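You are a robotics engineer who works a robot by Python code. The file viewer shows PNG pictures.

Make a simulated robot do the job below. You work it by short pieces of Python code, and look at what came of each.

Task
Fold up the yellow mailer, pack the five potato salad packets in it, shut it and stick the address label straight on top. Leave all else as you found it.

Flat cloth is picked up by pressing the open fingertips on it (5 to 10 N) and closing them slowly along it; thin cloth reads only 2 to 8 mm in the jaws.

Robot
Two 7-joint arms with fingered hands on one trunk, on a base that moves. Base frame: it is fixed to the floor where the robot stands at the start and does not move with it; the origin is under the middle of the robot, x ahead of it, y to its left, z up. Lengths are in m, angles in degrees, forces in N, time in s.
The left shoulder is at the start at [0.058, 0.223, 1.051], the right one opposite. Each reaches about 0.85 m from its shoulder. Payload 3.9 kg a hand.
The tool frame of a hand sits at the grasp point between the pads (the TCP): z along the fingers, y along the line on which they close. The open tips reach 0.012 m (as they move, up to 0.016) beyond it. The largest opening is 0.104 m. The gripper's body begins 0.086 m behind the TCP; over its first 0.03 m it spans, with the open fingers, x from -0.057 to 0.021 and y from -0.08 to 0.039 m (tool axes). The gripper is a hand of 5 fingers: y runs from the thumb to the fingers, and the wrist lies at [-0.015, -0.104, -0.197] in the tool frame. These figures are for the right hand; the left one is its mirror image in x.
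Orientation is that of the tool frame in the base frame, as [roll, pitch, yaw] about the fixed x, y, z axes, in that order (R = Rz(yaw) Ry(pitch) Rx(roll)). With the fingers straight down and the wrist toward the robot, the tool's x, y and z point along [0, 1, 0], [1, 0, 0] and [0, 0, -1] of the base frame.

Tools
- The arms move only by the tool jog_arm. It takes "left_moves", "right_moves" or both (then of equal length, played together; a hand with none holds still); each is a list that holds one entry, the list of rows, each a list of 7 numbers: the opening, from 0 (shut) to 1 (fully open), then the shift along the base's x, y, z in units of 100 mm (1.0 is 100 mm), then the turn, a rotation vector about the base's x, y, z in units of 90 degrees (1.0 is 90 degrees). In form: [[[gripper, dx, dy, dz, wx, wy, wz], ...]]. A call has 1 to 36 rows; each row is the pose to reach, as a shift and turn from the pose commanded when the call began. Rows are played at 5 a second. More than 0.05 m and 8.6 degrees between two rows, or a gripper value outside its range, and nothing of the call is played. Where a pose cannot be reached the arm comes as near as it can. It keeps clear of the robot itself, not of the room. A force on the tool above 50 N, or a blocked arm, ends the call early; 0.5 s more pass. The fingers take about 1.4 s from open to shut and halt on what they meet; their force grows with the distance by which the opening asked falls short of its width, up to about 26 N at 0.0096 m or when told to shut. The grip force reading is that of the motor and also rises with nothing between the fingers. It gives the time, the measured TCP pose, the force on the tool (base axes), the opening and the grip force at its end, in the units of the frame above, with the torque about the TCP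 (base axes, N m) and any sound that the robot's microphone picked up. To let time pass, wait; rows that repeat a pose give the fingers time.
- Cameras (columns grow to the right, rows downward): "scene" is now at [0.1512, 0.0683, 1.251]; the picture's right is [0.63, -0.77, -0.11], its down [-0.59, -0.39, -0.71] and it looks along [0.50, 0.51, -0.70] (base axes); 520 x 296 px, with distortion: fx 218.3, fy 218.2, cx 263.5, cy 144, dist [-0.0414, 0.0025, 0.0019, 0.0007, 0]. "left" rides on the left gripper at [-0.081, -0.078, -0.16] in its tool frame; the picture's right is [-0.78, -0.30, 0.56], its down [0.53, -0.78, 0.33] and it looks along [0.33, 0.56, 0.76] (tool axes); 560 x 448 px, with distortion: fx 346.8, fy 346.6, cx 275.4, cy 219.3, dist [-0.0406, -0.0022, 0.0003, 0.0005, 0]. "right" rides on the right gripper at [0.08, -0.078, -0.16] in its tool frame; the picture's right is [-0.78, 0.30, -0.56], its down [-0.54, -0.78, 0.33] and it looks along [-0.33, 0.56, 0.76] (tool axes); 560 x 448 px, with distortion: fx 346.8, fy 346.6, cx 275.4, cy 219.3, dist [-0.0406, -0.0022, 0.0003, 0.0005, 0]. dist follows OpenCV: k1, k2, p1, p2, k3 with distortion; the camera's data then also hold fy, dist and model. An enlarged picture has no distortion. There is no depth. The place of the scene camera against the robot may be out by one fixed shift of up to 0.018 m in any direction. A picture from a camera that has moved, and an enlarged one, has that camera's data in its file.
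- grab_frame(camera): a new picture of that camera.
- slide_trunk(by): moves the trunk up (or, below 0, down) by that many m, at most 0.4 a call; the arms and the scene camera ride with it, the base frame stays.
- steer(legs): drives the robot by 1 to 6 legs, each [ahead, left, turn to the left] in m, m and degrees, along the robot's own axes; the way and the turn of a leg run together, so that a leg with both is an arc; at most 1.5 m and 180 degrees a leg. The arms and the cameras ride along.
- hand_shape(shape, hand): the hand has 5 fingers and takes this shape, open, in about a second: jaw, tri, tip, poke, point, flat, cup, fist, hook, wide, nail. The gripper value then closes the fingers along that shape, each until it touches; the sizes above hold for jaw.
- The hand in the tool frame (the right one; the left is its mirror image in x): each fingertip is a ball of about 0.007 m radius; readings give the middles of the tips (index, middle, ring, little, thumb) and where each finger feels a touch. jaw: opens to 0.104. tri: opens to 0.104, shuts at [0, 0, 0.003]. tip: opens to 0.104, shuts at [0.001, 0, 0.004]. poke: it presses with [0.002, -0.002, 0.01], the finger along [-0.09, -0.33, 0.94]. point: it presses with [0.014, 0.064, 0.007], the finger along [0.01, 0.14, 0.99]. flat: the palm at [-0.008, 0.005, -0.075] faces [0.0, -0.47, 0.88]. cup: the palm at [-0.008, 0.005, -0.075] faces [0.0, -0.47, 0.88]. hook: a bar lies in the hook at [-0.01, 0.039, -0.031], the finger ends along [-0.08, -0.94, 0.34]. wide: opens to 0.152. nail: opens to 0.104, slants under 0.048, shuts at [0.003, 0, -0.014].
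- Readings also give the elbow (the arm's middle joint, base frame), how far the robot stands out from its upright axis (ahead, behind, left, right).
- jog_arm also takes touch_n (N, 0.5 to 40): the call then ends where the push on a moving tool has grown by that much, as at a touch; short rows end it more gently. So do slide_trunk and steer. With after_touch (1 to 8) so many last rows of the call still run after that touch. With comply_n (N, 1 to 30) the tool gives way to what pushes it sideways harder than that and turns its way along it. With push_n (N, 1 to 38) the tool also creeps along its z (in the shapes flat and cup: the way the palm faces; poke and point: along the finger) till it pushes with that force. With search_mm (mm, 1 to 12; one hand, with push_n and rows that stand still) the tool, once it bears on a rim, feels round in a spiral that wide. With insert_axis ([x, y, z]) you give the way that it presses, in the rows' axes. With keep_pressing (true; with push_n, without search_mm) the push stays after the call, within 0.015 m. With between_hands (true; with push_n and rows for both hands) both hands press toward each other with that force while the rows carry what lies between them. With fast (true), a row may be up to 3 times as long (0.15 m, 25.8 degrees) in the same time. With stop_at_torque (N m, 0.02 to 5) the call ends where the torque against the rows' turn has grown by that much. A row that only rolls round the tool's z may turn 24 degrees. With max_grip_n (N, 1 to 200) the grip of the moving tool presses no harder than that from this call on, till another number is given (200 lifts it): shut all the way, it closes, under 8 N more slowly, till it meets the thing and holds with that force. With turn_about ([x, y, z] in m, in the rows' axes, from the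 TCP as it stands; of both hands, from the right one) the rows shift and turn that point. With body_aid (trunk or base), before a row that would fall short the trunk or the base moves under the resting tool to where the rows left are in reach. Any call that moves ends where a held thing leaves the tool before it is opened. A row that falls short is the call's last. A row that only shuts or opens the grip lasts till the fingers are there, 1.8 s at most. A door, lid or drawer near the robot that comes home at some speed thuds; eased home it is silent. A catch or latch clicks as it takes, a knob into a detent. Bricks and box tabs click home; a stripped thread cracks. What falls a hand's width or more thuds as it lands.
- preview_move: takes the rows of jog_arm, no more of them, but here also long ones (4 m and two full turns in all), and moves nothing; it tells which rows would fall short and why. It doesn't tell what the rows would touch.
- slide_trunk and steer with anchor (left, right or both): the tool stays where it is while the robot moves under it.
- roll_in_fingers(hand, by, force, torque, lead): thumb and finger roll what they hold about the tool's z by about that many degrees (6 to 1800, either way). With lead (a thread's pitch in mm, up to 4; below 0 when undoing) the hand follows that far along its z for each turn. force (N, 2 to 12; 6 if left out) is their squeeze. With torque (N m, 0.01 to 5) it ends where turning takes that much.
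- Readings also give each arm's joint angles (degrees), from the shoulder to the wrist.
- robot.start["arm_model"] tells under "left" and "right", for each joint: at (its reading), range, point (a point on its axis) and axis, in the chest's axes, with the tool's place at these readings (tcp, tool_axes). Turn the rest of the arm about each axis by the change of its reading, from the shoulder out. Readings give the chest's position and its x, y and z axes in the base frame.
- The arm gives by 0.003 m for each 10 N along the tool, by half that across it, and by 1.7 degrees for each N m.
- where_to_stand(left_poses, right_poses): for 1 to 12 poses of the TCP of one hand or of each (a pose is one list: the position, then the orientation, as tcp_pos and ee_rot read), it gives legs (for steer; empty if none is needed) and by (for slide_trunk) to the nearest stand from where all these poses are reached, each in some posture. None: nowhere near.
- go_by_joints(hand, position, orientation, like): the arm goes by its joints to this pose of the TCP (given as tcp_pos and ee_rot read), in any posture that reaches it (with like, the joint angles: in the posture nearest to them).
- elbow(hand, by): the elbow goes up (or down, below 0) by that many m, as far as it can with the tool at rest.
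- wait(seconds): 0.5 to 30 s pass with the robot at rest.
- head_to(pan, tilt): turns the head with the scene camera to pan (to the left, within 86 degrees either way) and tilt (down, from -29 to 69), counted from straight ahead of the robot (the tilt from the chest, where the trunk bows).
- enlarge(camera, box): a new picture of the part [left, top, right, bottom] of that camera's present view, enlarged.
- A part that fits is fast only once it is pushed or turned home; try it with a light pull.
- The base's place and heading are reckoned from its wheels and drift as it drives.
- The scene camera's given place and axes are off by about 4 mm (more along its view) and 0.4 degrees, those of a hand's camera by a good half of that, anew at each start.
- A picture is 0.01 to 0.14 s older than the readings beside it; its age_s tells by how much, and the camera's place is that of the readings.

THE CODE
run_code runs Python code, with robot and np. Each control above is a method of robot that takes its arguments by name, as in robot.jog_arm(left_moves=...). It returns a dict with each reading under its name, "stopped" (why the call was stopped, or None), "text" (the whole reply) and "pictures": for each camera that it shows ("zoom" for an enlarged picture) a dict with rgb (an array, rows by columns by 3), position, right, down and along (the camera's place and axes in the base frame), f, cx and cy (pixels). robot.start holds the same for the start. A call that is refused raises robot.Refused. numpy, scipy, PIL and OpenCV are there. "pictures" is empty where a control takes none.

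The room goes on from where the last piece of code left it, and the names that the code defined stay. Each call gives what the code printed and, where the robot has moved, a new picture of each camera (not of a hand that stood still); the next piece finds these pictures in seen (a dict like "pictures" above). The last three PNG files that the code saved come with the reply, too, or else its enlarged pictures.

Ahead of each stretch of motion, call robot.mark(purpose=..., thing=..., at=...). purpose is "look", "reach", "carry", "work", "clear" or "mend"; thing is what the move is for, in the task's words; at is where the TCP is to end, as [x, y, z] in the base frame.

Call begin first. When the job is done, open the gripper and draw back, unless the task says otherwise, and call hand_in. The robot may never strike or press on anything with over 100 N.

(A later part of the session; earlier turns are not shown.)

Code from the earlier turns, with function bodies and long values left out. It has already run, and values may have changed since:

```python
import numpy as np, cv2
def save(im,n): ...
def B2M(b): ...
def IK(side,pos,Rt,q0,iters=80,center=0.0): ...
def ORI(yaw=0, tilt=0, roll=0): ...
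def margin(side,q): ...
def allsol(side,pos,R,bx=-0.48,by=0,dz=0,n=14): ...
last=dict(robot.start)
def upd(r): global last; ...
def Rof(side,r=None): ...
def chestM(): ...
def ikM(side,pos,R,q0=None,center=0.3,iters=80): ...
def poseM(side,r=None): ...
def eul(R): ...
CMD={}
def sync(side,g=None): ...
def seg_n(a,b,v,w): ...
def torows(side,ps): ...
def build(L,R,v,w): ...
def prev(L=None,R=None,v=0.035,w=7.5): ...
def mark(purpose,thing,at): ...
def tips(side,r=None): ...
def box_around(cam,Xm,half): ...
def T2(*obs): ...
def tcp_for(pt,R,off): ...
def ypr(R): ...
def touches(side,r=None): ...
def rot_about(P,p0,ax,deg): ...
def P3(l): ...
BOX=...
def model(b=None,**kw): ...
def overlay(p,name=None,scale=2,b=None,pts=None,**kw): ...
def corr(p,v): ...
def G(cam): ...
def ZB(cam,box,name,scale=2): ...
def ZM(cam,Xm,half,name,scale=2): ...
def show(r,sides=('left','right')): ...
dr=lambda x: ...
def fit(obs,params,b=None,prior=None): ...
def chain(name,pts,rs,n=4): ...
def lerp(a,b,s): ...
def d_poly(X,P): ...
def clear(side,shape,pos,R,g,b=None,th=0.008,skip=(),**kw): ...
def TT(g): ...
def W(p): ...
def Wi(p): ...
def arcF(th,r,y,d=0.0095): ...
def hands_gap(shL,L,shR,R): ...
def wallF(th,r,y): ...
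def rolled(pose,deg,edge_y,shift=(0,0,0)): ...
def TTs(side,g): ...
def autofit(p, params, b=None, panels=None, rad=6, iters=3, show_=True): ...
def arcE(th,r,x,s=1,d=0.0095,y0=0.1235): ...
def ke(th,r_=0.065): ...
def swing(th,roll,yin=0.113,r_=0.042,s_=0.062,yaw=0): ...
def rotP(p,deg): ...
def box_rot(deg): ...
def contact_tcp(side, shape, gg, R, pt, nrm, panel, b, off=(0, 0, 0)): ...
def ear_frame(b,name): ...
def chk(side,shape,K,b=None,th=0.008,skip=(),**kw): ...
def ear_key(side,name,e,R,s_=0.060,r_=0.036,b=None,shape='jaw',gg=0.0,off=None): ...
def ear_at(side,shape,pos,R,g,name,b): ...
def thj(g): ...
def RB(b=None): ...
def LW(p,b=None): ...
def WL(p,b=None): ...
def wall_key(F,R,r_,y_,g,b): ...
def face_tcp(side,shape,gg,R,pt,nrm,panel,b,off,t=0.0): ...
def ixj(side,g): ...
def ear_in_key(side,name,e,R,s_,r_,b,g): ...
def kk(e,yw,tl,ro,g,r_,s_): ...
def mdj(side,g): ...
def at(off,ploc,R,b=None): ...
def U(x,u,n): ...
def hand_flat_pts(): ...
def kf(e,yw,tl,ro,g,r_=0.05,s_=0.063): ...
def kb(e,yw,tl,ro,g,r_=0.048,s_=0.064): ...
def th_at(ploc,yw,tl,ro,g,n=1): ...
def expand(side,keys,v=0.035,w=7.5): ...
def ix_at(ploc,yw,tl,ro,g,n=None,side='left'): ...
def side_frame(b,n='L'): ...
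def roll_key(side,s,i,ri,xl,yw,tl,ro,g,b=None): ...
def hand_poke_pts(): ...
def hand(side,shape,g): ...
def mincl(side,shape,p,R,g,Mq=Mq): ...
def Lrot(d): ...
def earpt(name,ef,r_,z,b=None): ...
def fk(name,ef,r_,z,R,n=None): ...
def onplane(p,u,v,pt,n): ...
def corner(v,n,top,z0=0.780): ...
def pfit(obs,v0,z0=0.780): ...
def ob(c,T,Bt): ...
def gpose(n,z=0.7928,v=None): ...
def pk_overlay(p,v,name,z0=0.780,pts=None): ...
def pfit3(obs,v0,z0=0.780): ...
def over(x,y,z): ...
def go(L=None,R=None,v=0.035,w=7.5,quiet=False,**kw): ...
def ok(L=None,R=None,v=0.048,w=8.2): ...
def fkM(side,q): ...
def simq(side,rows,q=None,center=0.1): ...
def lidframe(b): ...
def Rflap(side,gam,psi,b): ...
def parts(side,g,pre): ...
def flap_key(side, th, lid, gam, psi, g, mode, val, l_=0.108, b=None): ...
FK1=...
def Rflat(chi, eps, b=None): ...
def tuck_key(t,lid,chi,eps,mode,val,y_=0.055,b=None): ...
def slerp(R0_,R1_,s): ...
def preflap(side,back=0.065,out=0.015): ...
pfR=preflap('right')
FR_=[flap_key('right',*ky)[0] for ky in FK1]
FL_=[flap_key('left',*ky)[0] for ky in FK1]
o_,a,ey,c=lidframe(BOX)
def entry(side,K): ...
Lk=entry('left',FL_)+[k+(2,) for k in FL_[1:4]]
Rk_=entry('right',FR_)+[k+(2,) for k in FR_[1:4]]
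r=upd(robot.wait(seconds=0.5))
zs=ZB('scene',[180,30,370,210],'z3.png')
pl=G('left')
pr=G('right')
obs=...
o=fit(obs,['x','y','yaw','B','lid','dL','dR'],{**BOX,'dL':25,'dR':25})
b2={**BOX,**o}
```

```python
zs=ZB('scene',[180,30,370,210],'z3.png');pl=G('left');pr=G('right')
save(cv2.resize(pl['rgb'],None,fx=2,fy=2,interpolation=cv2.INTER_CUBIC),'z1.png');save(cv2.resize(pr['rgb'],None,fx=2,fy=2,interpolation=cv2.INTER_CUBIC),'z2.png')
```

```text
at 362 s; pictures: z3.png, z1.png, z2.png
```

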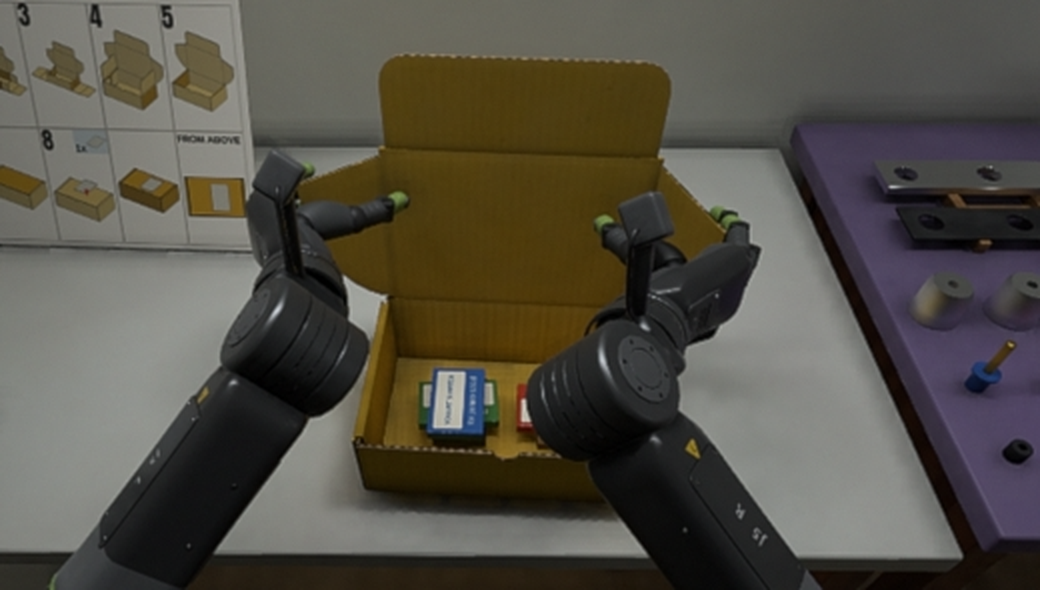

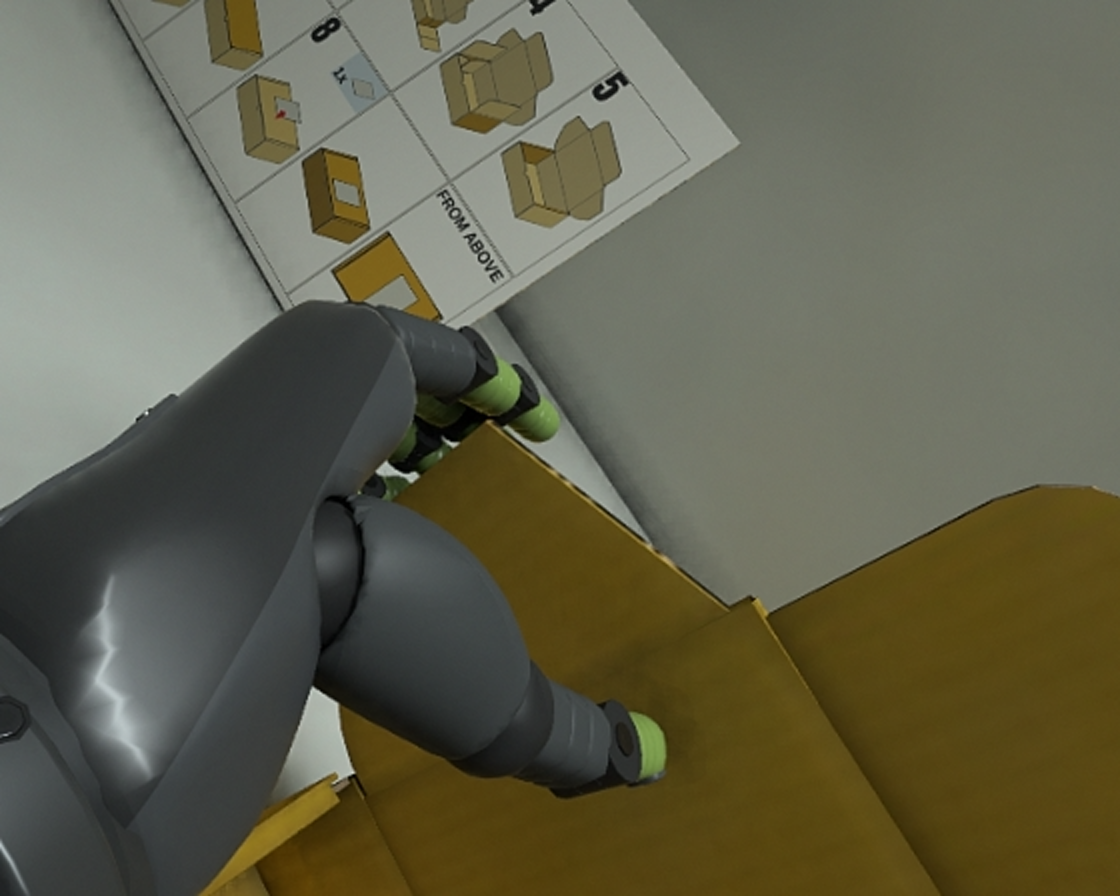

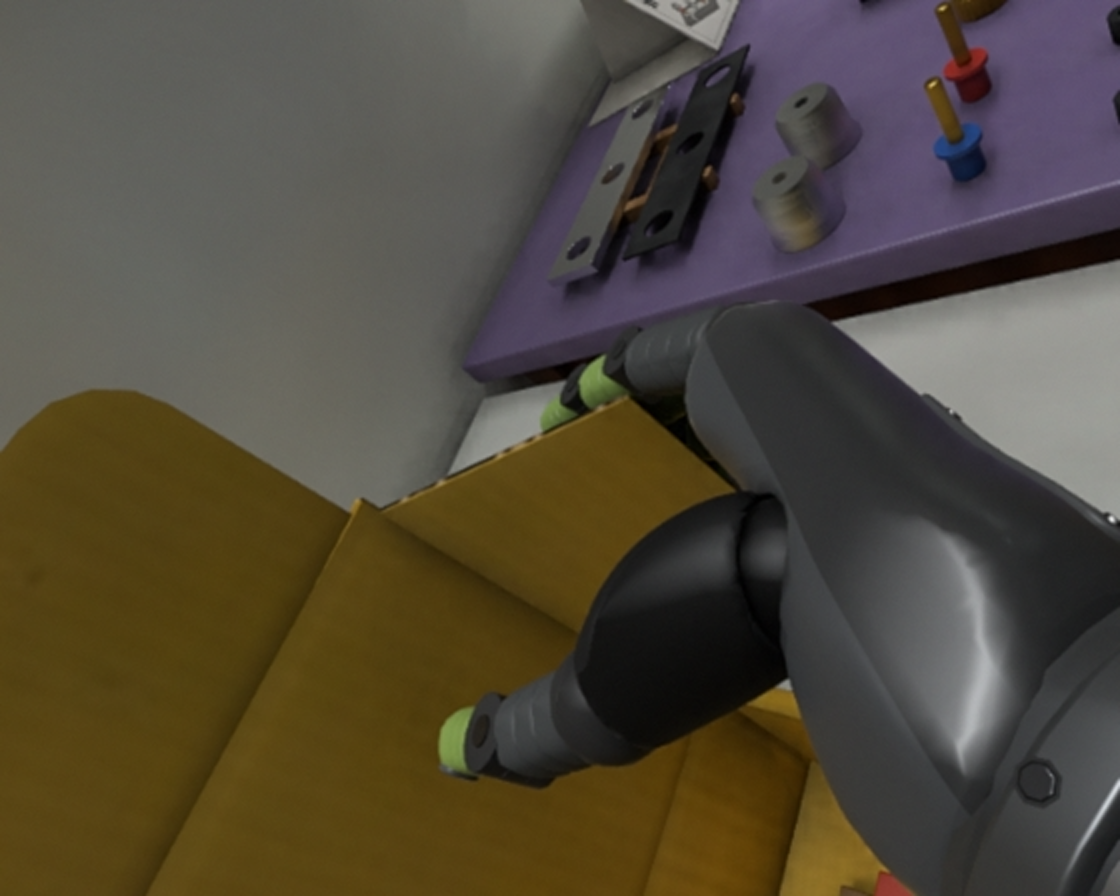

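```python
obs=[(pl,(489,423),'dL',5),(pl,(751,600),'lid',1),(pl,(729,610),'dL',6),(pr,(627,399),'dR',5),(pr,(361,502),'lid',2),(pr,(382,512),'dR',6),(zs,(367,485),'bottom',3),(zs,(357,446),'front',1),(zs,(505,459),'front',3),(zs,(380,148),'lid',1),(zs,(662,159),'lid',2),(zs,(388,297),'back',1),(pl,(354,778),'back',1),(pr,(811,762),'bottom',1)]
o=fit(obs,['x','y','yaw','B','lid','dL','dR'],{**BOX,'dL':10,'dR':45})
BOX.update(o)
overlay(pl,'z1.png');overlay(pr,'z2.png');overlay(zs,'z3.png')
o_,a,ey,c=lidframe(BOX)
for s,sg in(('left',1),('right',-1)):
    hinge=o_+ey*sg*0.1165
    print(s,[np.round([(X-hinge)@a,(X-hinge)@ey*sg,(X-hinge)@c],3).tolist() for X in tips(s)],[None if X is None else np.round([(X-hinge)@a,(X-hinge)@ey*sg,(X-hinge)@c],3).tolist() for X in touches(s)])
```

```text
{'x': -0.0378, 'y': -0.0289, 'yaw': -4.3044, 'B': 86.6926, 'lid': -2.4891, 'dL': 5.9578, 'dR': 42.475} res [ 1.8  4.9  0.4  1.5 -1.9  3.9 -0.5  0.  -2.   3.7 -1.8  7.4 -1.5  0.2
 -2.3 -2.6 -2.9 -0.4 -0.2 -1.4  0.9  0.5 -0.2  0.3  2.   2.5  1.  -2.8]
left [[-0.026, 0.072, 0.122], [-0.024, 0.073, 0.107], [-0.017, 0.075, 0.09], [-0.001, 0.08, 0.078], [0.016, -0.018, 0.121]] [None, None, None, [0.006, 0.077, 0.077], None]
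right [[0.012, 0.054, 0.121], [0.014, 0.053, 0.104], [0.021, 0.054, 0.088], [0.039, 0.062, 0.075], [0.034, -0.042, 0.119]] [[0.048, 0.054, 0.127], None, None, [0.045, 0.056, 0.077], None]
at 362 s; pictures: z1.png, z2.png, z3.png
```

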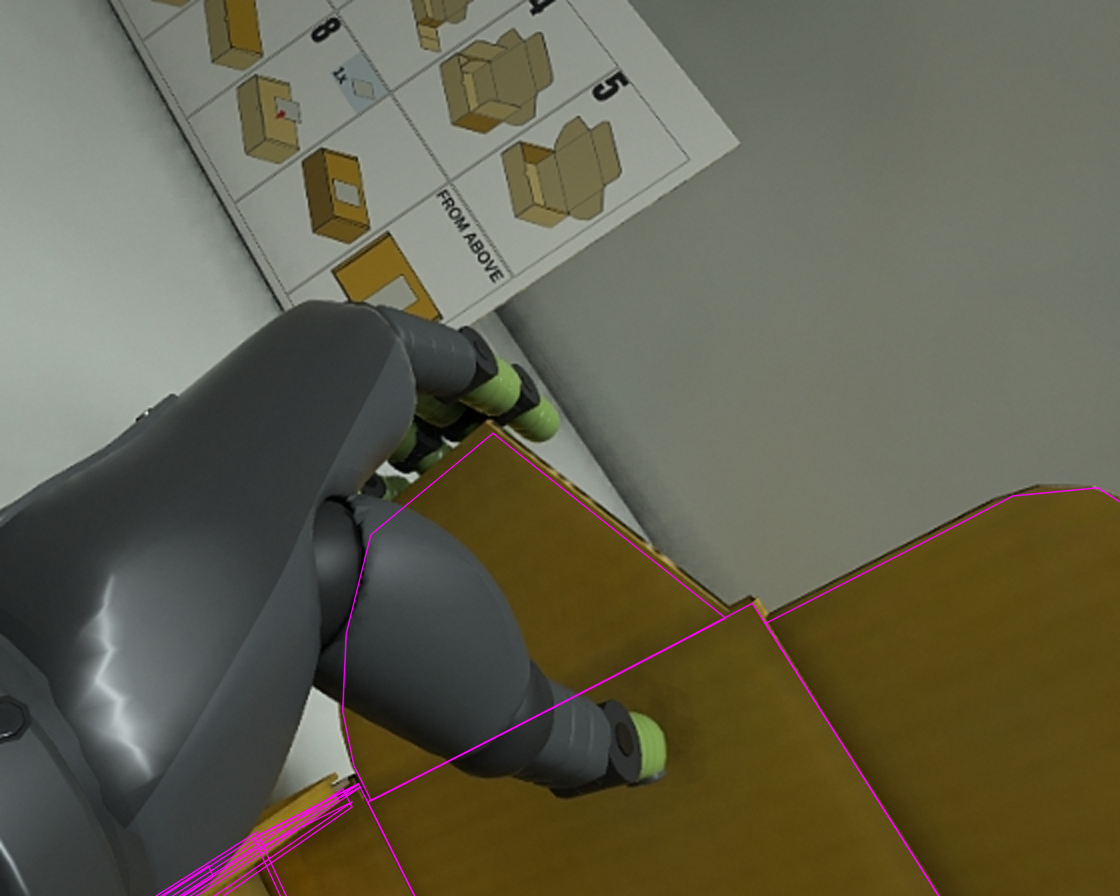

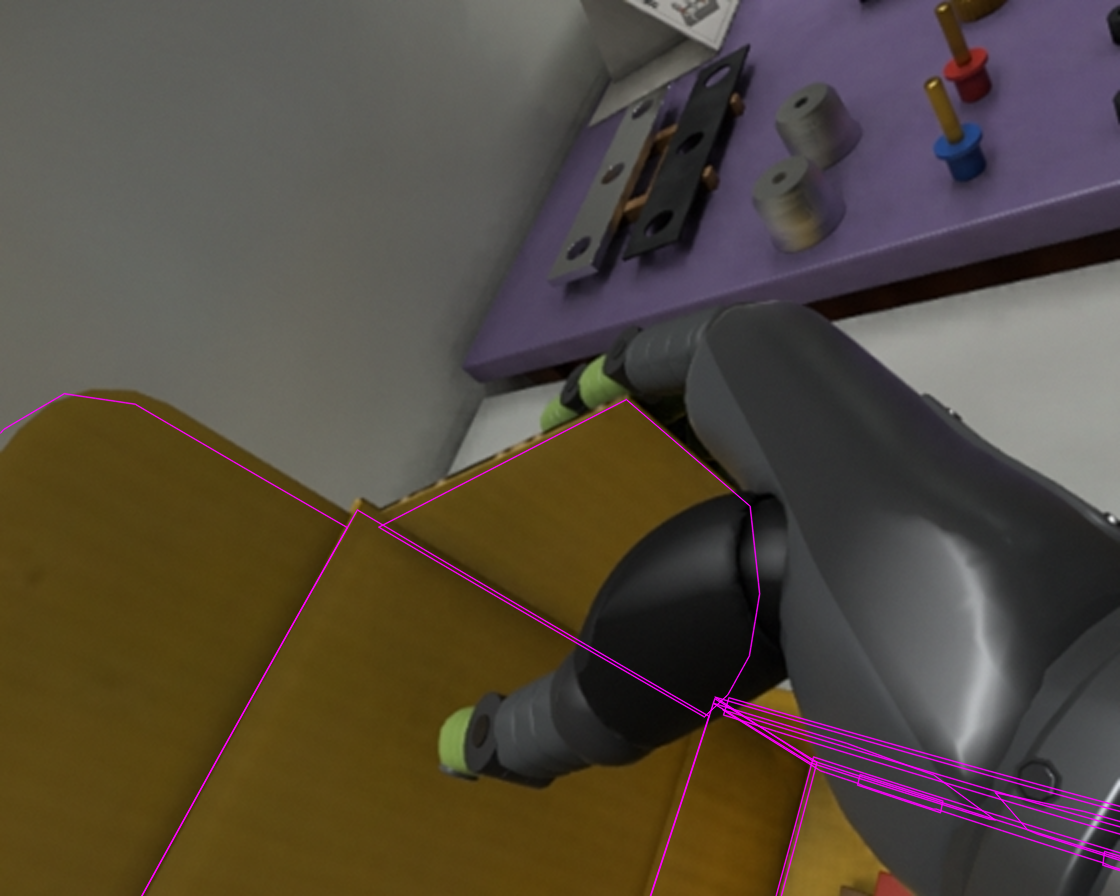

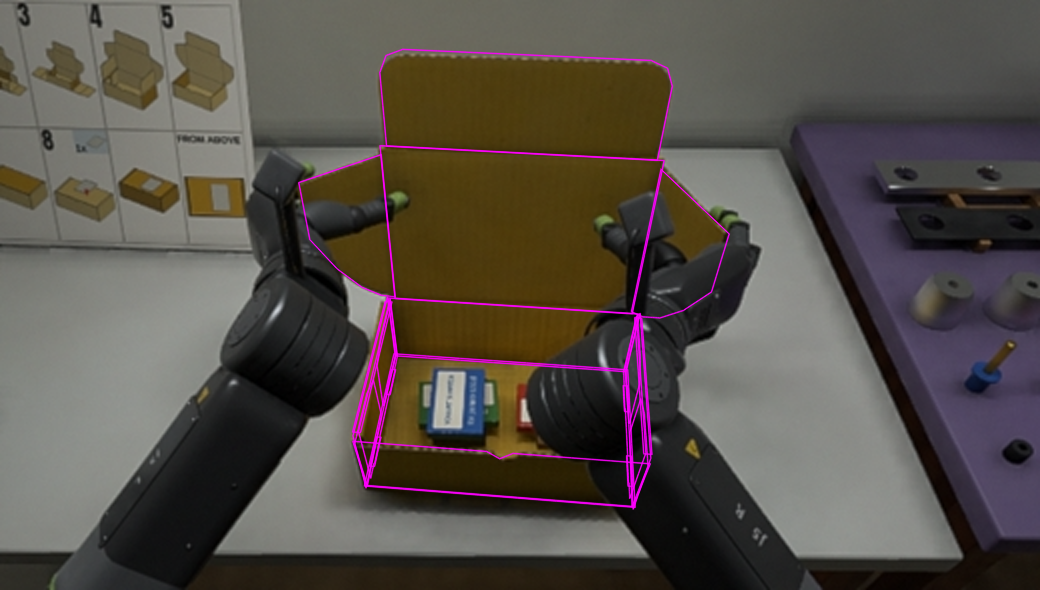

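```python
for c in ('scene','left','right'): G(c)
ZB('scene',[180,30,370,210],'z.png')
```

```text
at 362 s; pictures: z.png
```

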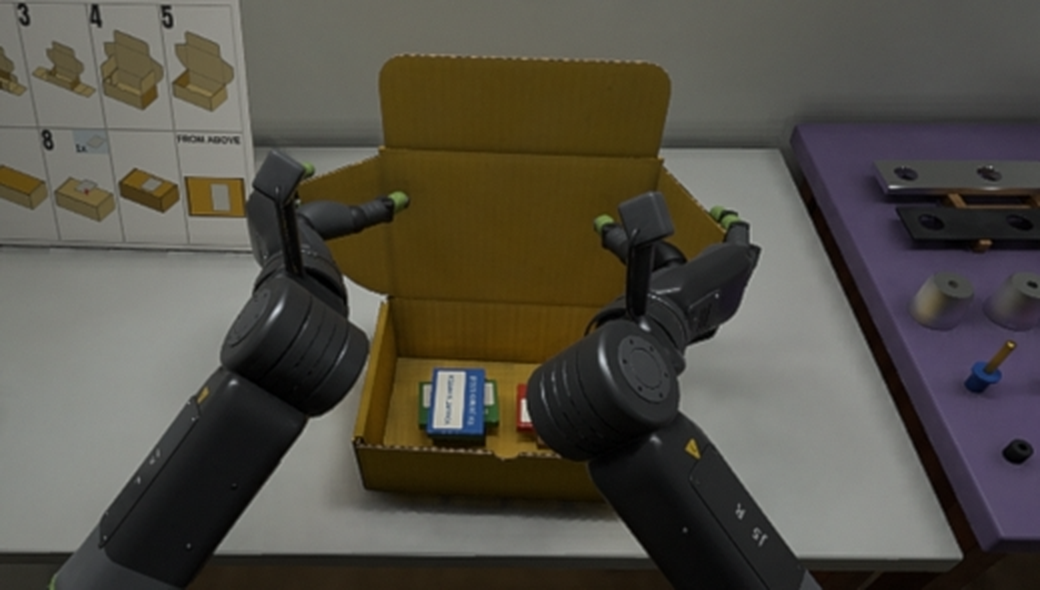

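```python
pl=G('left');pr=G('right');ps=ZB('scene',[180,30,370,210],'z0.png')
overlay(ps,'s.png');overlay(pl,'l.png');overlay(pr,'r.png')
print(CMD['left'][0],CMD['right'][0]);print(poseM('left')[0],poseM('right')[0])
print(FK1)
```

```text
[0.07089865 0.10534427 0.9822968 ] [ 0.023899   -0.15615689  0.9822968 ]
[0.07161642 0.1091825  0.9825    ] [ 0.02327985 -0.15670258  0.9833    ]
[(0, -2, 29, 14, 0.75, 'edge', 0.036), (10, -2, 22, 14, 0.75, 'edge', 0.036), (21, -2, 15, 14, 0.75, 'edge', 0.036), (35, -2, 18, 14, 0.8, 'edge', 0.036), (50, -2, 22, 15, 0.86, 'edge', 0.035), (65, -2, 27, 16, 0.9, 'edge', 0.034), (82, -2, 35, 17, 0.9, 'tip', 0.04), (99, -1, 43, 18, 0.9, 'tip', 0.04), (99, 15, 44, 18, 0.9, 'tip', 0.04), (99, 30, 46, 18, 0.9, 'tip', 0.04), (99, 42, 48, 17, 0.9, 'tip', 0.04), (99, 54, 50, 16, 0.9, 'tip', 0.04)]
at 362 s; pictures: s.png, l.png, r.png
```

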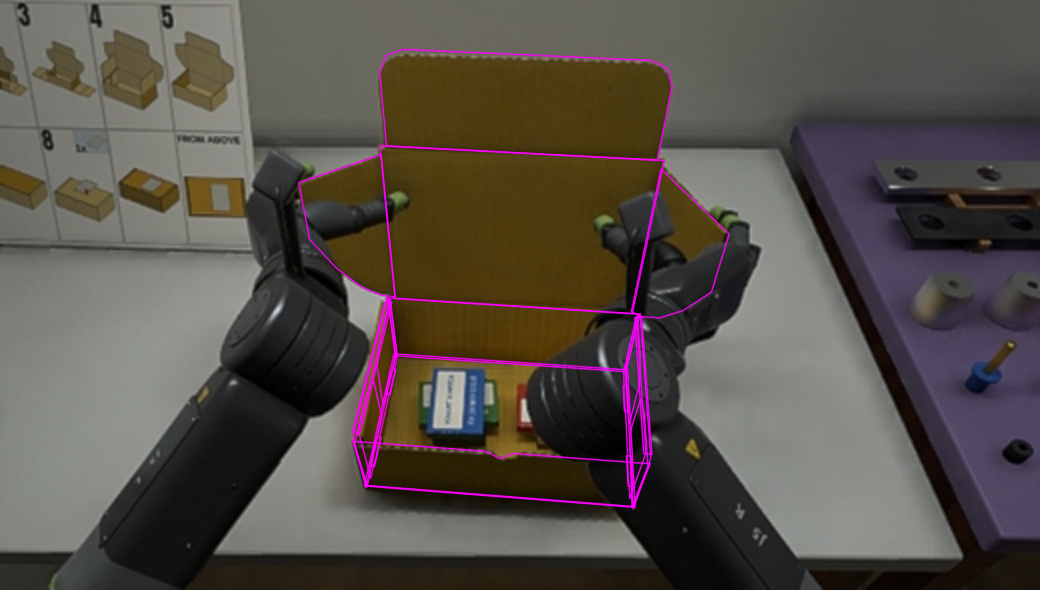

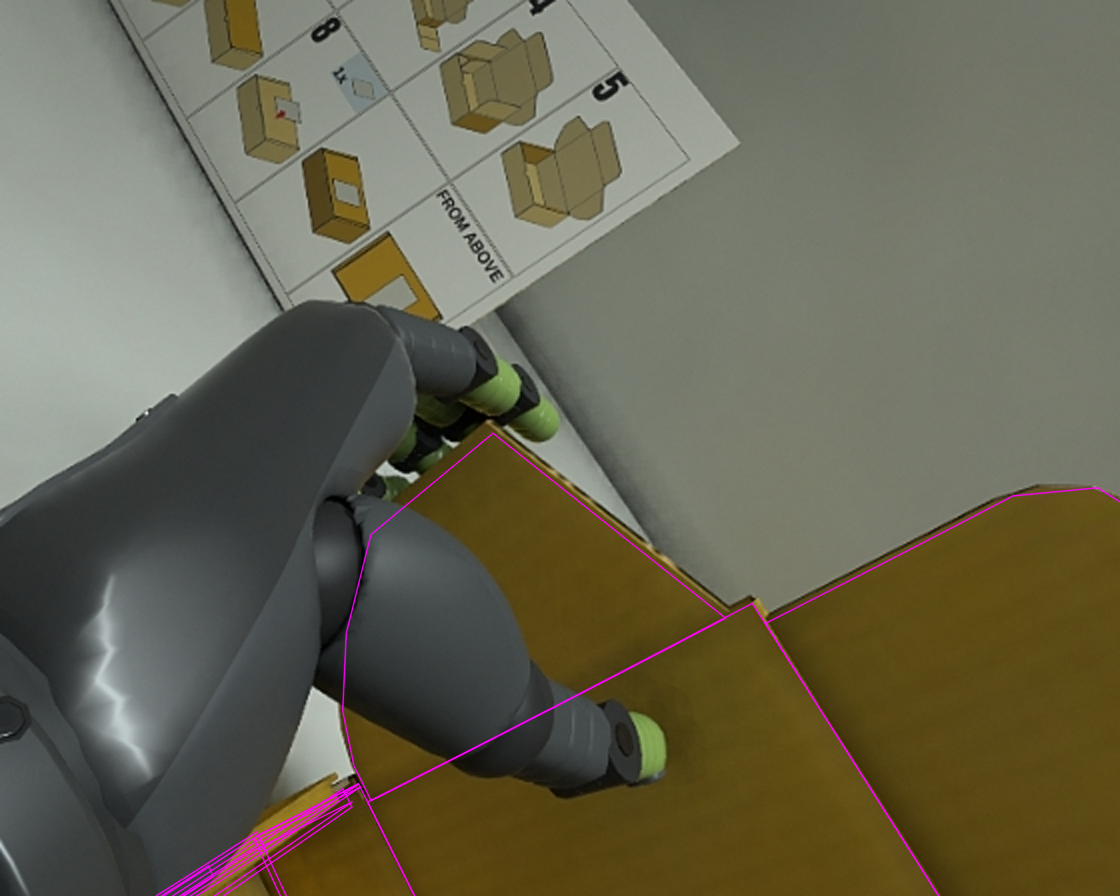

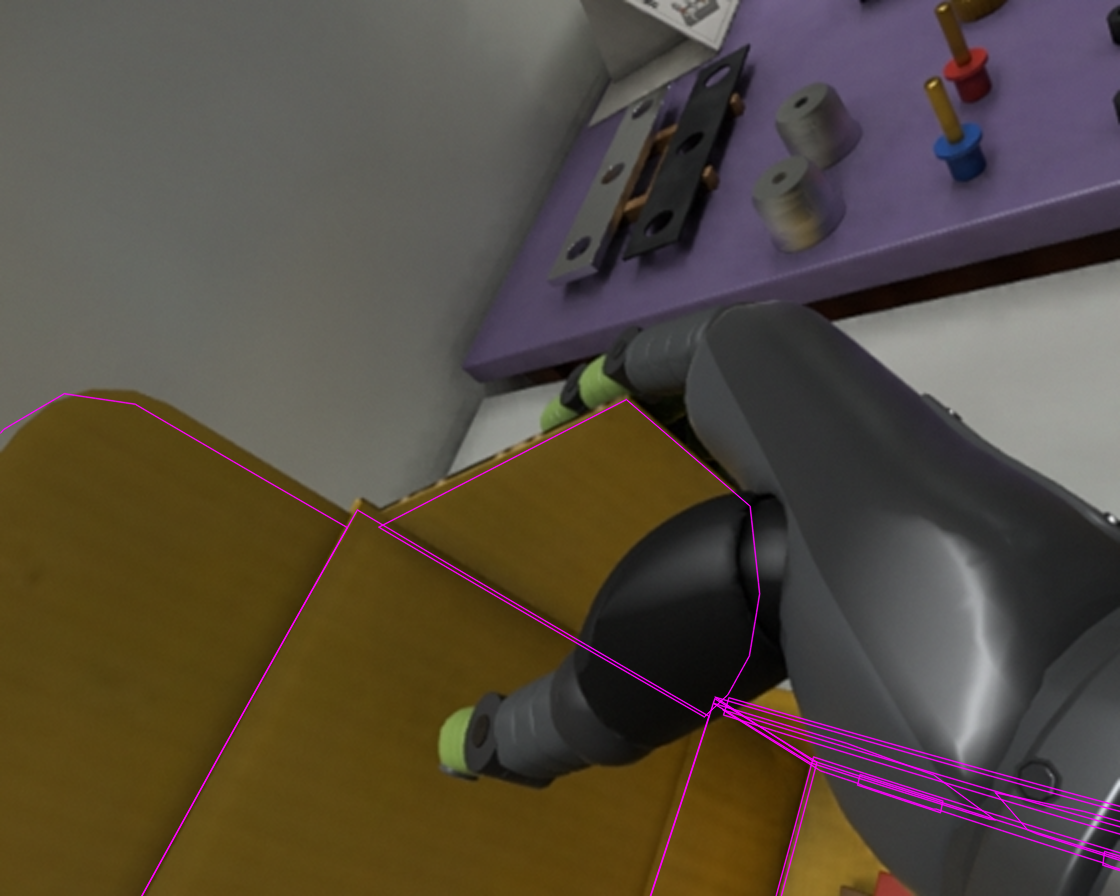

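```python
from scipy.optimize import brentq
for s in ('left','right'):
    p,R=poseM(s);print(s,clear(s,'jaw',p,R,0.8,th=0.012))
def thumb_key(side,th,g,val,psi=14,ta=0.006,b=None,l_=0.108):
    best=None
    for gam in np.arange(35,-15,-1.0):
        k,who,bb,info=flap_key(side,th,(b or BOX)['lid'],gam,psi,g,'edge',val,l_=l_,b=b)
        e=abs(info['thumb'][0]-ta)
        if best is None or e<best[0]:best=(e,gam,k,who,bb,info)
    return best[1:]
for g_,val in((0.8,0.030),(0.8,0.036),(0.7,0.036),(0.8,0.024)):
  print(g_,val)
  for th in(6,15,25,35,45):
    gam,k,who,bb,info=thumb_key('left',th,g_,val)
    print(th,gam,k[0].round(4),who,info,clear('left','jaw',*k,b=bb,th=0.004))
```

```text
left {'lid': ('thtip', 7), 'dL': ('m1', 1)}
right {'dR': ('m1', -6)}
0.8 0.03
6 19.0 [0.0762 0.1088 0.9801] m1 {'thumb': array([ 0.007, -0.018,  0.12 ]), 'mid': array([-0.024,  0.073,  0.104]), 'wrist': array([ 0.214, -0.005,  0.134])} {'lid': ('thtip', -2), 'dL': ('m1', 0)}
15 11.0 [0.0706 0.1088 0.9796] m1 {'thumb': array([ 0.006, -0.019,  0.118]), 'mid': array([-0.012,  0.075,  0.104]), 'wrist': array([ 0.212, -0.036,  0.132])} {'lid': ('thtip', -3), 'dL': ('ix1', -1)}
25 3.0 [0.064  0.1079 0.9792] m1 {'thumb': array([ 0.006, -0.021,  0.116]), 'mid': array([0.001, 0.075, 0.104]), 'wrist': array([ 0.208, -0.066,  0.13 ])} {'lid': ('thtip', -3), 'dL': ('ix1', -1)}
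35 -4.0 [0.0572 0.1053 0.9791] ix1 {'thumb': array([ 0.006, -0.024,  0.114]), 'mid': array([0.013, 0.072, 0.104]), 'wrist': array([ 0.202, -0.093,  0.127])} {'lid': ('thtip', -2), 'dL': ('ix1', -1)}
45 -11.0 [0.0511 0.1013 0.9789] ix1 {'thumb': array([ 0.006, -0.027,  0.112]), 'mid': array([0.024, 0.068, 0.104]), 'wrist': array([ 0.192, -0.12 ,  0.124])} {'lid': ('thtip', -2), 'dL': ('ix1', -1)}
0.8 0.036
6 22.0 [0.0798 0.1071 0.9793] m1 {'thumb': array([ 0.006, -0.018,  0.119]), 'mid': array([-0.03 ,  0.071,  0.103]), 'wrist': array([0.211, 0.005, 0.134])} {'lid': ('thtip', -3), 'dL': ('m2', 0)}
15 15.0 [0.0736 0.1073 0.9789] m1 {'thumb': array([ 0.006, -0.02 ,  0.118]), 'mid': array([-0.019,  0.073,  0.103]), 'wrist': array([ 0.213, -0.022,  0.132])} {'lid': ('thtip', -2), 'dL': ('m2', 0)}
25 7.0 [0.0672 0.1068 0.9785] m1 {'thumb': array([ 0.006, -0.022,  0.116]), 'mid': array([-0.006,  0.074,  0.103]), 'wrist': array([ 0.21 , -0.052,  0.13 ])} {'lid': ('thtip', -3), 'dL': ('ix2', 0)}
35 0.0 [0.0605 0.1046 0.9783] m1 {'thumb': array([ 0.006, -0.025,  0.114]), 'mid': array([0.006, 0.072, 0.103]), 'wrist': array([ 0.206, -0.08 ,  0.128])} {'lid': ('thtip', -2), 'dL': ('ix2', 0)}
45 -7.0 [0.0545 0.101  0.9781] ix2 {'thumb': array([ 0.006, -0.028,  0.112]), 'mid': array([0.018, 0.068, 0.103]), 'wrist': array([ 0.197, -0.107,  0.125])} {'lid': ('thtip', -3), 'dL': ('ix2', 0)}
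0.7 0.036
6 24.0 [0.0794 0.1088 0.9793] l0 {'thumb': array([ 0.006, -0.011,  0.119]), 'mid': array([-0.029,  0.067,  0.103]), 'wrist': array([0.212, 0.015, 0.134])} {'lid': ('thtip', -3), 'dL': ('r1', 0)}
15 16.0 [0.0737 0.1093 0.9789] m1 {'thumb': array([ 0.006, -0.013,  0.118]), 'mid': array([-0.018,  0.069,  0.103]), 'wrist': array([ 0.214, -0.016,  0.132])} {'lid': ('thtip', -3), 'dL': ('m2', 0)}
25 8.0 [0.0669 0.1084 0.9786] m1 {'thumb': array([ 0.006, -0.015,  0.116]), 'mid': array([-0.006,  0.07 ,  0.103]), 'wrist': array([ 0.212, -0.047,  0.13 ])} {'lid': ('thtip', -2), 'dL': ('ix2', 0)}
35 0.0 [0.0607 0.1066 0.9783] m1 {'thumb': array([ 0.006, -0.018,  0.114]), 'mid': array([0.006, 0.068, 0.103]), 'wrist': array([ 0.206, -0.078,  0.128])} {'lid': ('thtip', -2), 'dL': ('ix2', 0)}
45 -8.0 [0.055  0.1036 0.9781] ix1 {'thumb': array([ 0.006, -0.02 ,  0.112]), 'mid': array([0.018, 0.065, 0.103]), 'wrist': array([ 0.195, -0.108,  0.124])} {'lid': ('thtip', -3), 'dL': ('ix2', 0)}
0.8 0.024
6 15.0 [0.0731 0.1101 0.9807] m1 {'thumb': array([ 0.007, -0.017,  0.119]), 'mid': array([-0.018,  0.076,  0.105]), 'wrist': array([ 0.214, -0.019,  0.134])} {'lid': ('thtip', -2), 'dL': ('m1', 0)}
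15 7.0 [0.0674 0.1097 0.9802] m1 {'thumb': array([ 0.006, -0.019,  0.117]), 'mid': array([-0.006,  0.077,  0.105]), 'wrist': array([ 0.211, -0.05 ,  0.132])} {'lid': ('thtip', -3), 'dL': ('ix1', -1)}
25 -1.0 [0.0608 0.1083 0.9799] ix1 {'thumb': array([ 0.006, -0.021,  0.115]), 'mid': array([0.007, 0.076, 0.105]), 'wrist': array([ 0.204, -0.08 ,  0.129])} {'lid': ('thtip', -3), 'dL': ('ix1', -1)}
35 -8.0 [0.0539 0.1058 0.9798] ix1 {'thumb': array([ 0.006, -0.023,  0.114]), 'mid': array([0.02 , 0.073, 0.105]), 'wrist': array([ 0.196, -0.106,  0.126])} {'lid': ('thtip', -2), 'dL': ('ix1', -1)}
45 -14.0 [0.0472 0.1009 0.9798] ix1 {'thumb': array([ 0.008, -0.027,  0.112]), 'mid': array([0.031, 0.067, 0.105]), 'wrist': array([ 0.188, -0.129,  0.123])} {'lid': ('thtip', -1), 'dL': ('ix1', -1)}
at 362 s; pictures: none, as the robot has not moved
```

```python
r=upd(robot.wait(seconds=0.5));show(r,['left','right'])
for s in ('left','right'):
    p,R=poseM(s);print(s,p.round(4),CMD[s][0].round(4),clear(s,'jaw',p,R,0.8,th=0.012))
o_,a,ey,c=lidframe(BOX)
for s,sg in(('left',1),('right',-1)):
    hinge=o_+ey*sg*0.1165
    print(s,[np.round([(X-hinge)@a,(X-hinge)@ey*sg,(X-hinge)@c],3).tolist() for X in tips(s)])
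    print(touches(s))
```

```text
t 362.1 stopped None
left M [0.0708 0.1105 0.9828] [80.7, -18.8, -75.9] F [ 0.9  3.3 -1.2] open 0.0839 grip 0.0 q [33, 13, -34, 103, -26, -66, 134]
   index [0.098  0.1521 0.9833] thumb [0.0501 0.0649 0.986 ]
right M [ 0.0235 -0.1579  0.9844] [-98.4, -15.9, 76.2] F [-1.  -3.7  0.6] open 0.0859 grip 0.0 q [28, 9, -36, 109, -45, -85, 140]
   index [ 0.036  -0.2052  0.9864] thumb [ 0.0204 -0.1093  0.987 ]
   touch left [None, None, None, [0.0604, 0.1551, 0.9444], None]
   touch right [[0.0007, -0.2018, 0.9959], None, None, [-0.0052, -0.2006, 0.9437], None]
  > left_mean force: [-1.36, 3.26, -0.76]
  > right_mean force: [0.49, -3.59, 0.62]
left [0.0708 0.1105 0.9828] [0.0709 0.1053 0.9823] {'lid': ('thtip', 8), 'dL': ('m1', 1)}
right [ 0.0235 -0.1579  0.9844] [ 0.0239 -0.1562  0.9823] {'dR': ('m1', -5)}
left [[-0.024, 0.074, 0.123], [-0.023, 0.074, 0.107], [-0.017, 0.076, 0.09], [0.0, 0.076, 0.079], [0.017, -0.016, 0.121]]
[None, None, None, [0.0604, 0.1551, 0.9444], None]
right [[0.011, 0.054, 0.122], [0.014, 0.054, 0.105], [0.021, 0.056, 0.089], [0.038, 0.06, 0.076], [0.033, -0.041, 0.121]]
[[0.0007, -0.2018, 0.9959], None, None, [-0.0052, -0.2006, 0.9437], None]
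at 362 s; pictures: scene
```

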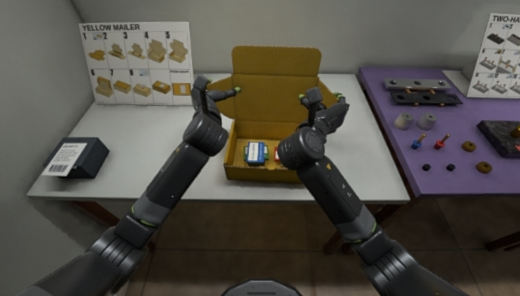

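```python
for s,sg in(('left',1),('right',-1)):
    hinge=o_+ey*sg*0.1165
    for X in touches(s):
        if X is not None:
            X=np.array(X);v=np.array([(X-hinge)@a,(X-hinge)@ey*sg,(X-hinge)@c]);print(s,v.round(4),'r',np.hypot(v[0],v[1]).round(4),'th',np.degrees(np.arctan2(v[0],v[1])).round(1))
print([j['range'] for j in robot.start['arm_model']['left']['joints']] if 'joints' in robot.start['arm_model']['left'] else robot.start['arm_model']['left'])
offL=np.array([0,-0.004,0]);offR=np.array([0,0.002,0])
KL=[];KR=[]
for th,gam,val,g_ in((15,12,.031,.8),(26,4,.032,.8),(38,10,.034,.82),(50,20,.035,.86)):
    k,who,bb,info=flap_key('left',th,BOX['lid'],gam,14,g_,'edge',val);KL.append((k[0]+offL,k[1],k[2]));print(th,k[0].round(4),who,info)
k,who,bb,info=flap_key('right',50,BOX['lid'],20,15,.86,'edge',.035);print(k[0].round(4),who,info)
k42,who,bb,info=flap_key('right',42.5,BOX['lid'],12,14,.8,'edge',.036);print(k42[0].round(4),who,info)
cr=tuple(CMD['right']);KR=[cr,cr,cr,(k[0]+offR,k[1],k[2])]
for l,r_ in zip(KL,KR):print(hands_gap('jaw',l,'jaw',r_))
print(ok(KL,KR))
```

```text
left [0.0091 0.0744 0.0802] r 0.0749 th 7.0
right [0.0469 0.053  0.1281] r 0.0708 th 41.5
right [0.0475 0.0523 0.0756] r 0.0706 th 42.3
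{'at': [81.42, 117.42, -42.77, 131.94, 103.99, -72.02, 22.3], 'range': [[-66.0, 170.0], [-23.0, 147.0], [-147.0, 147.0], [2.0, 144.0], [-164.0, 164.0], [-115.0, 115.0], [-172.0, 172.0]], 'point': [[0.0395, 0.1513, 0.0009], [0.0394, 0.2208, 0.001], [-0.0053, 0.308, 0.008], [-0.0957, 0.5177, 0.0369], [-0.0128, 0.5001, 0.0877], [0.1576, 0.4258, 0.1754], [0.1976, 0.4259, 0.1377]], 'axis': [[0.0004, -1.0, -0.0021], [0.1489, -0.0021, 0.9889], [0.4556, -0.8874, -0.0704], [0.5432, 0.3399, -0.7677], [-0.8291, 0.3613, -0.4267], [-0.2597, -0.9247, -0.2783], [-0.7269, -0.0025, 0.6867]], 'slides': [False, False, False, False, False, False, False], 'tcp': [0.2936, 0.4114, -0.0016], 'tool_axes': [[-0.0009, 1.0, 0.0027], [0.9859, 0.0004, 0.1672], [0.1672, 0.0028, -0.9859]]}
15 [0.0708 0.1083 0.9795] m1 {'thumb': array([ 0.006, -0.02 ,  0.118]), 'mid': array([-0.013,  0.074,  0.104]), 'wrist': array([ 0.213, -0.032,  0.132])}
26 [0.0641 0.1073 0.979 ] ix1 {'thumb': array([ 0.006, -0.022,  0.116]), 'mid': array([-0.   ,  0.074,  0.103]), 'wrist': array([ 0.209, -0.063,  0.13 ])}
38 [0.0486 0.0984 0.9811] m1 {'thumb': array([ 0.026, -0.033,  0.117]), 'mid': array([0.01 , 0.064, 0.103]), 'wrist': array([ 0.232, -0.051,  0.131])}
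50 [0.0303 0.0852 0.9842] m1 {'thumb': array([ 0.053, -0.047,  0.119]), 'mid': array([0.018, 0.049, 0.103]), 'wrist': array([ 0.258, -0.028,  0.134])}
[ 0.0126 -0.1519  0.9839] m1 {'thumb': array([ 0.053, -0.047,  0.119]), 'mid': array([0.018, 0.049, 0.103]), 'wrist': array([ 0.258, -0.028,  0.137])}
[ 0.0251 -0.1631  0.9814] m1 {'thumb': array([ 0.032, -0.036,  0.117]), 'mid': array([0.012, 0.059, 0.103]), 'wrist': array([ 0.238, -0.048,  0.132])}
('wristbase', 'wristbase', 49)
('wristbase', 'wristbase', 20)
('wristbase', 'wristbase', 27)
('wristbase', 'wristbase', 75)
True
at 362 s; pictures: scene
```

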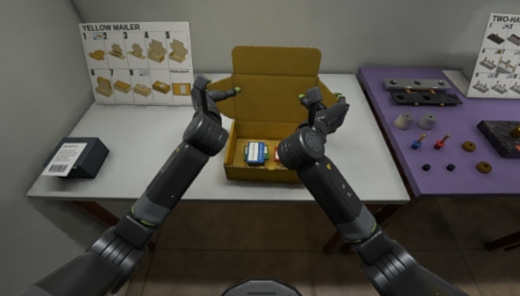

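```python
BOX['y']+=0.0015
KL=[];KR=[]
offL=np.array([0,-0.004,0]);offR=np.array([0,0.003,0])
for th,gam,val,g_ in((15,12,.031,.8),(26,4,.032,.8),(38,11,.034,.82),(50,21,.035,.86)):
    k,who,bb,info=flap_key('left',th,BOX['lid'],gam,14,g_,'edge',val);KL.append((k[0]+offL,k[1],k[2],3))
for th,gam,val,g_ in((43,15,.036,.8),(43,18,.036,.81),(45,19,.036,.82),(50,21,.035,.86)):
    k,who,bb,info=flap_key('right',th,BOX['lid'],gam,14,g_,'edge',val);KR.append((k[0]+offR,k[1],k[2],3));print(KR[-1][0].round(4))
print(CMD['right'][0].round(4))
for l,r_ in zip(KL,KR):print(hands_gap('jaw',l,'jaw',r_))
assert ok(KL,KR)
mark('work','dust flaps of the mailer',KL[-1][0])
r=go(KL,KR)
ps=ZB('scene',[180,30,370,210],'z0.png');pl=G('left');pr=G('right')
overlay(ps,'s.png',dL=50,dR=50)
```

```text
[ 0.0227 -0.1568  0.9821]
[ 0.0206 -0.1555  0.9827]
[ 0.0182 -0.1532  0.9831]
[ 0.0117 -0.1471  0.9844]
[ 0.0239 -0.1562  0.9823]
('wristbase', 'wristbase', 62)
('wristbase', 'wristbase', 44)
('wristbase', 'wristbase', 56)
('wristbase', 'wristbase', 81)
  off left [0.0007 0.002  0.001 ] 0.2
  off right [ 0.0008 -0.0015  0.0012] 0.5
t 365.1 stopped None
left M [0.0302 0.0845 0.9854] [86.6, -21.7, -76.0] F [-0.2  1.3 -0.7] open 0.0888 grip 0.2 q [31, 11, -40, 110, -33, -75, 138]
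   index [0.0569 0.1297 0.9858] thumb [0.0115 0.0364 0.9895]
right M [ 0.0125 -0.1486  0.9856] [-93.5, -19.9, 76.3] F [-1.1 -2.  -0.4] open 0.0903 grip 0.0 q [26, 13, -35, 115, -38, -80, 137]
   index [ 0.0316 -0.1976  0.9868] thumb [ 0.0017 -0.0977  0.9893]
   touch left [None, None, None, [0.0178, 0.1278, 0.9444], None]
   touch right [[-0.0046, -0.1969, 0.9971], None, None, [-0.0093, -0.1974, 0.9447], None]
at 365 s; pictures: scene, right, left, z0.png, s.png
```

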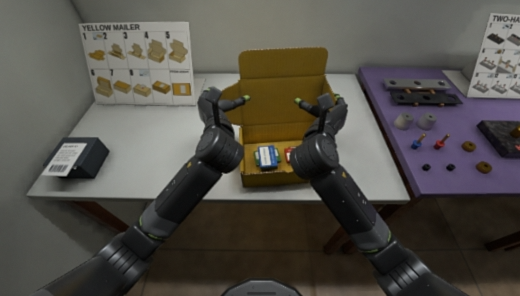

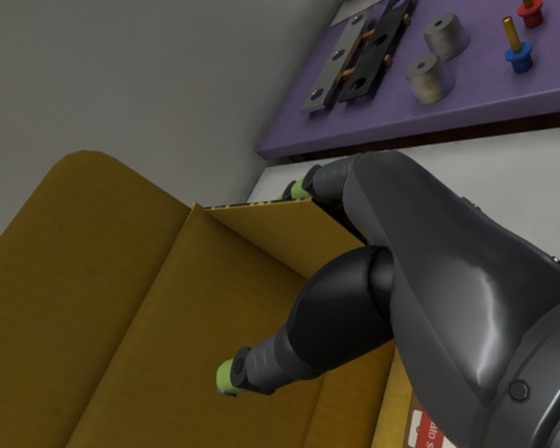

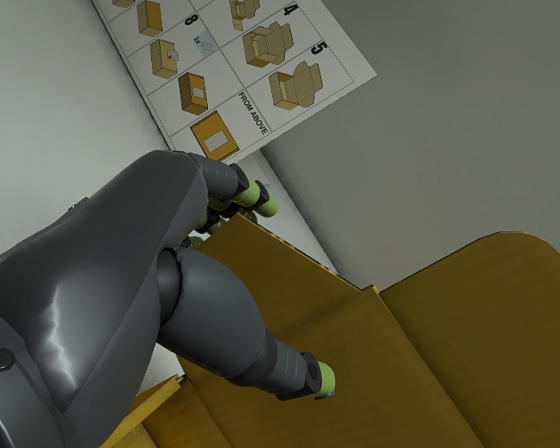

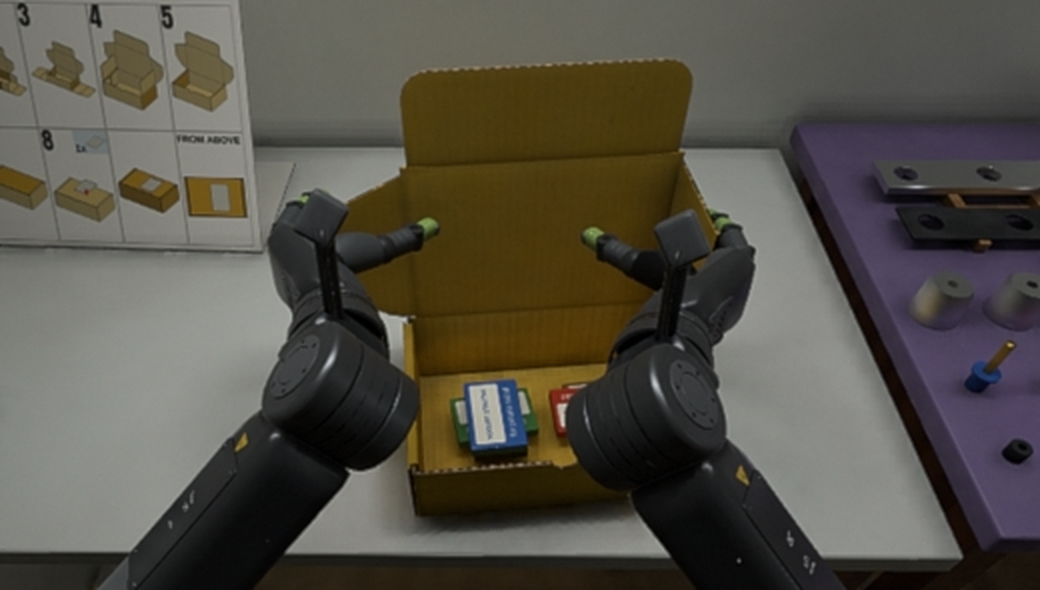

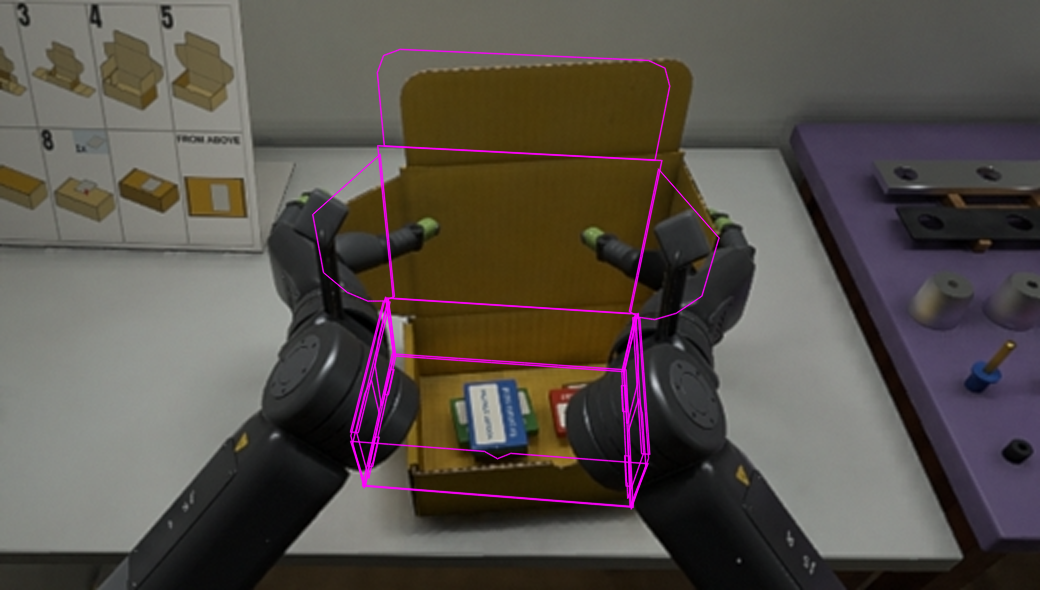

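```python
ps=ZB('scene',[180,30,370,210],'z0.png');pl=G('left');pr=G('right')
save(cv2.resize(pl['rgb'],None,fx=2,fy=2,interpolation=cv2.INTER_CUBIC),'l.png');save(cv2.resize(pr['rgb'],None,fx=2,fy=2,interpolation=cv2.INTER_CUBIC),'r.png')
```

```text
at 365 s; pictures: z0.png, l.png, r.png
```

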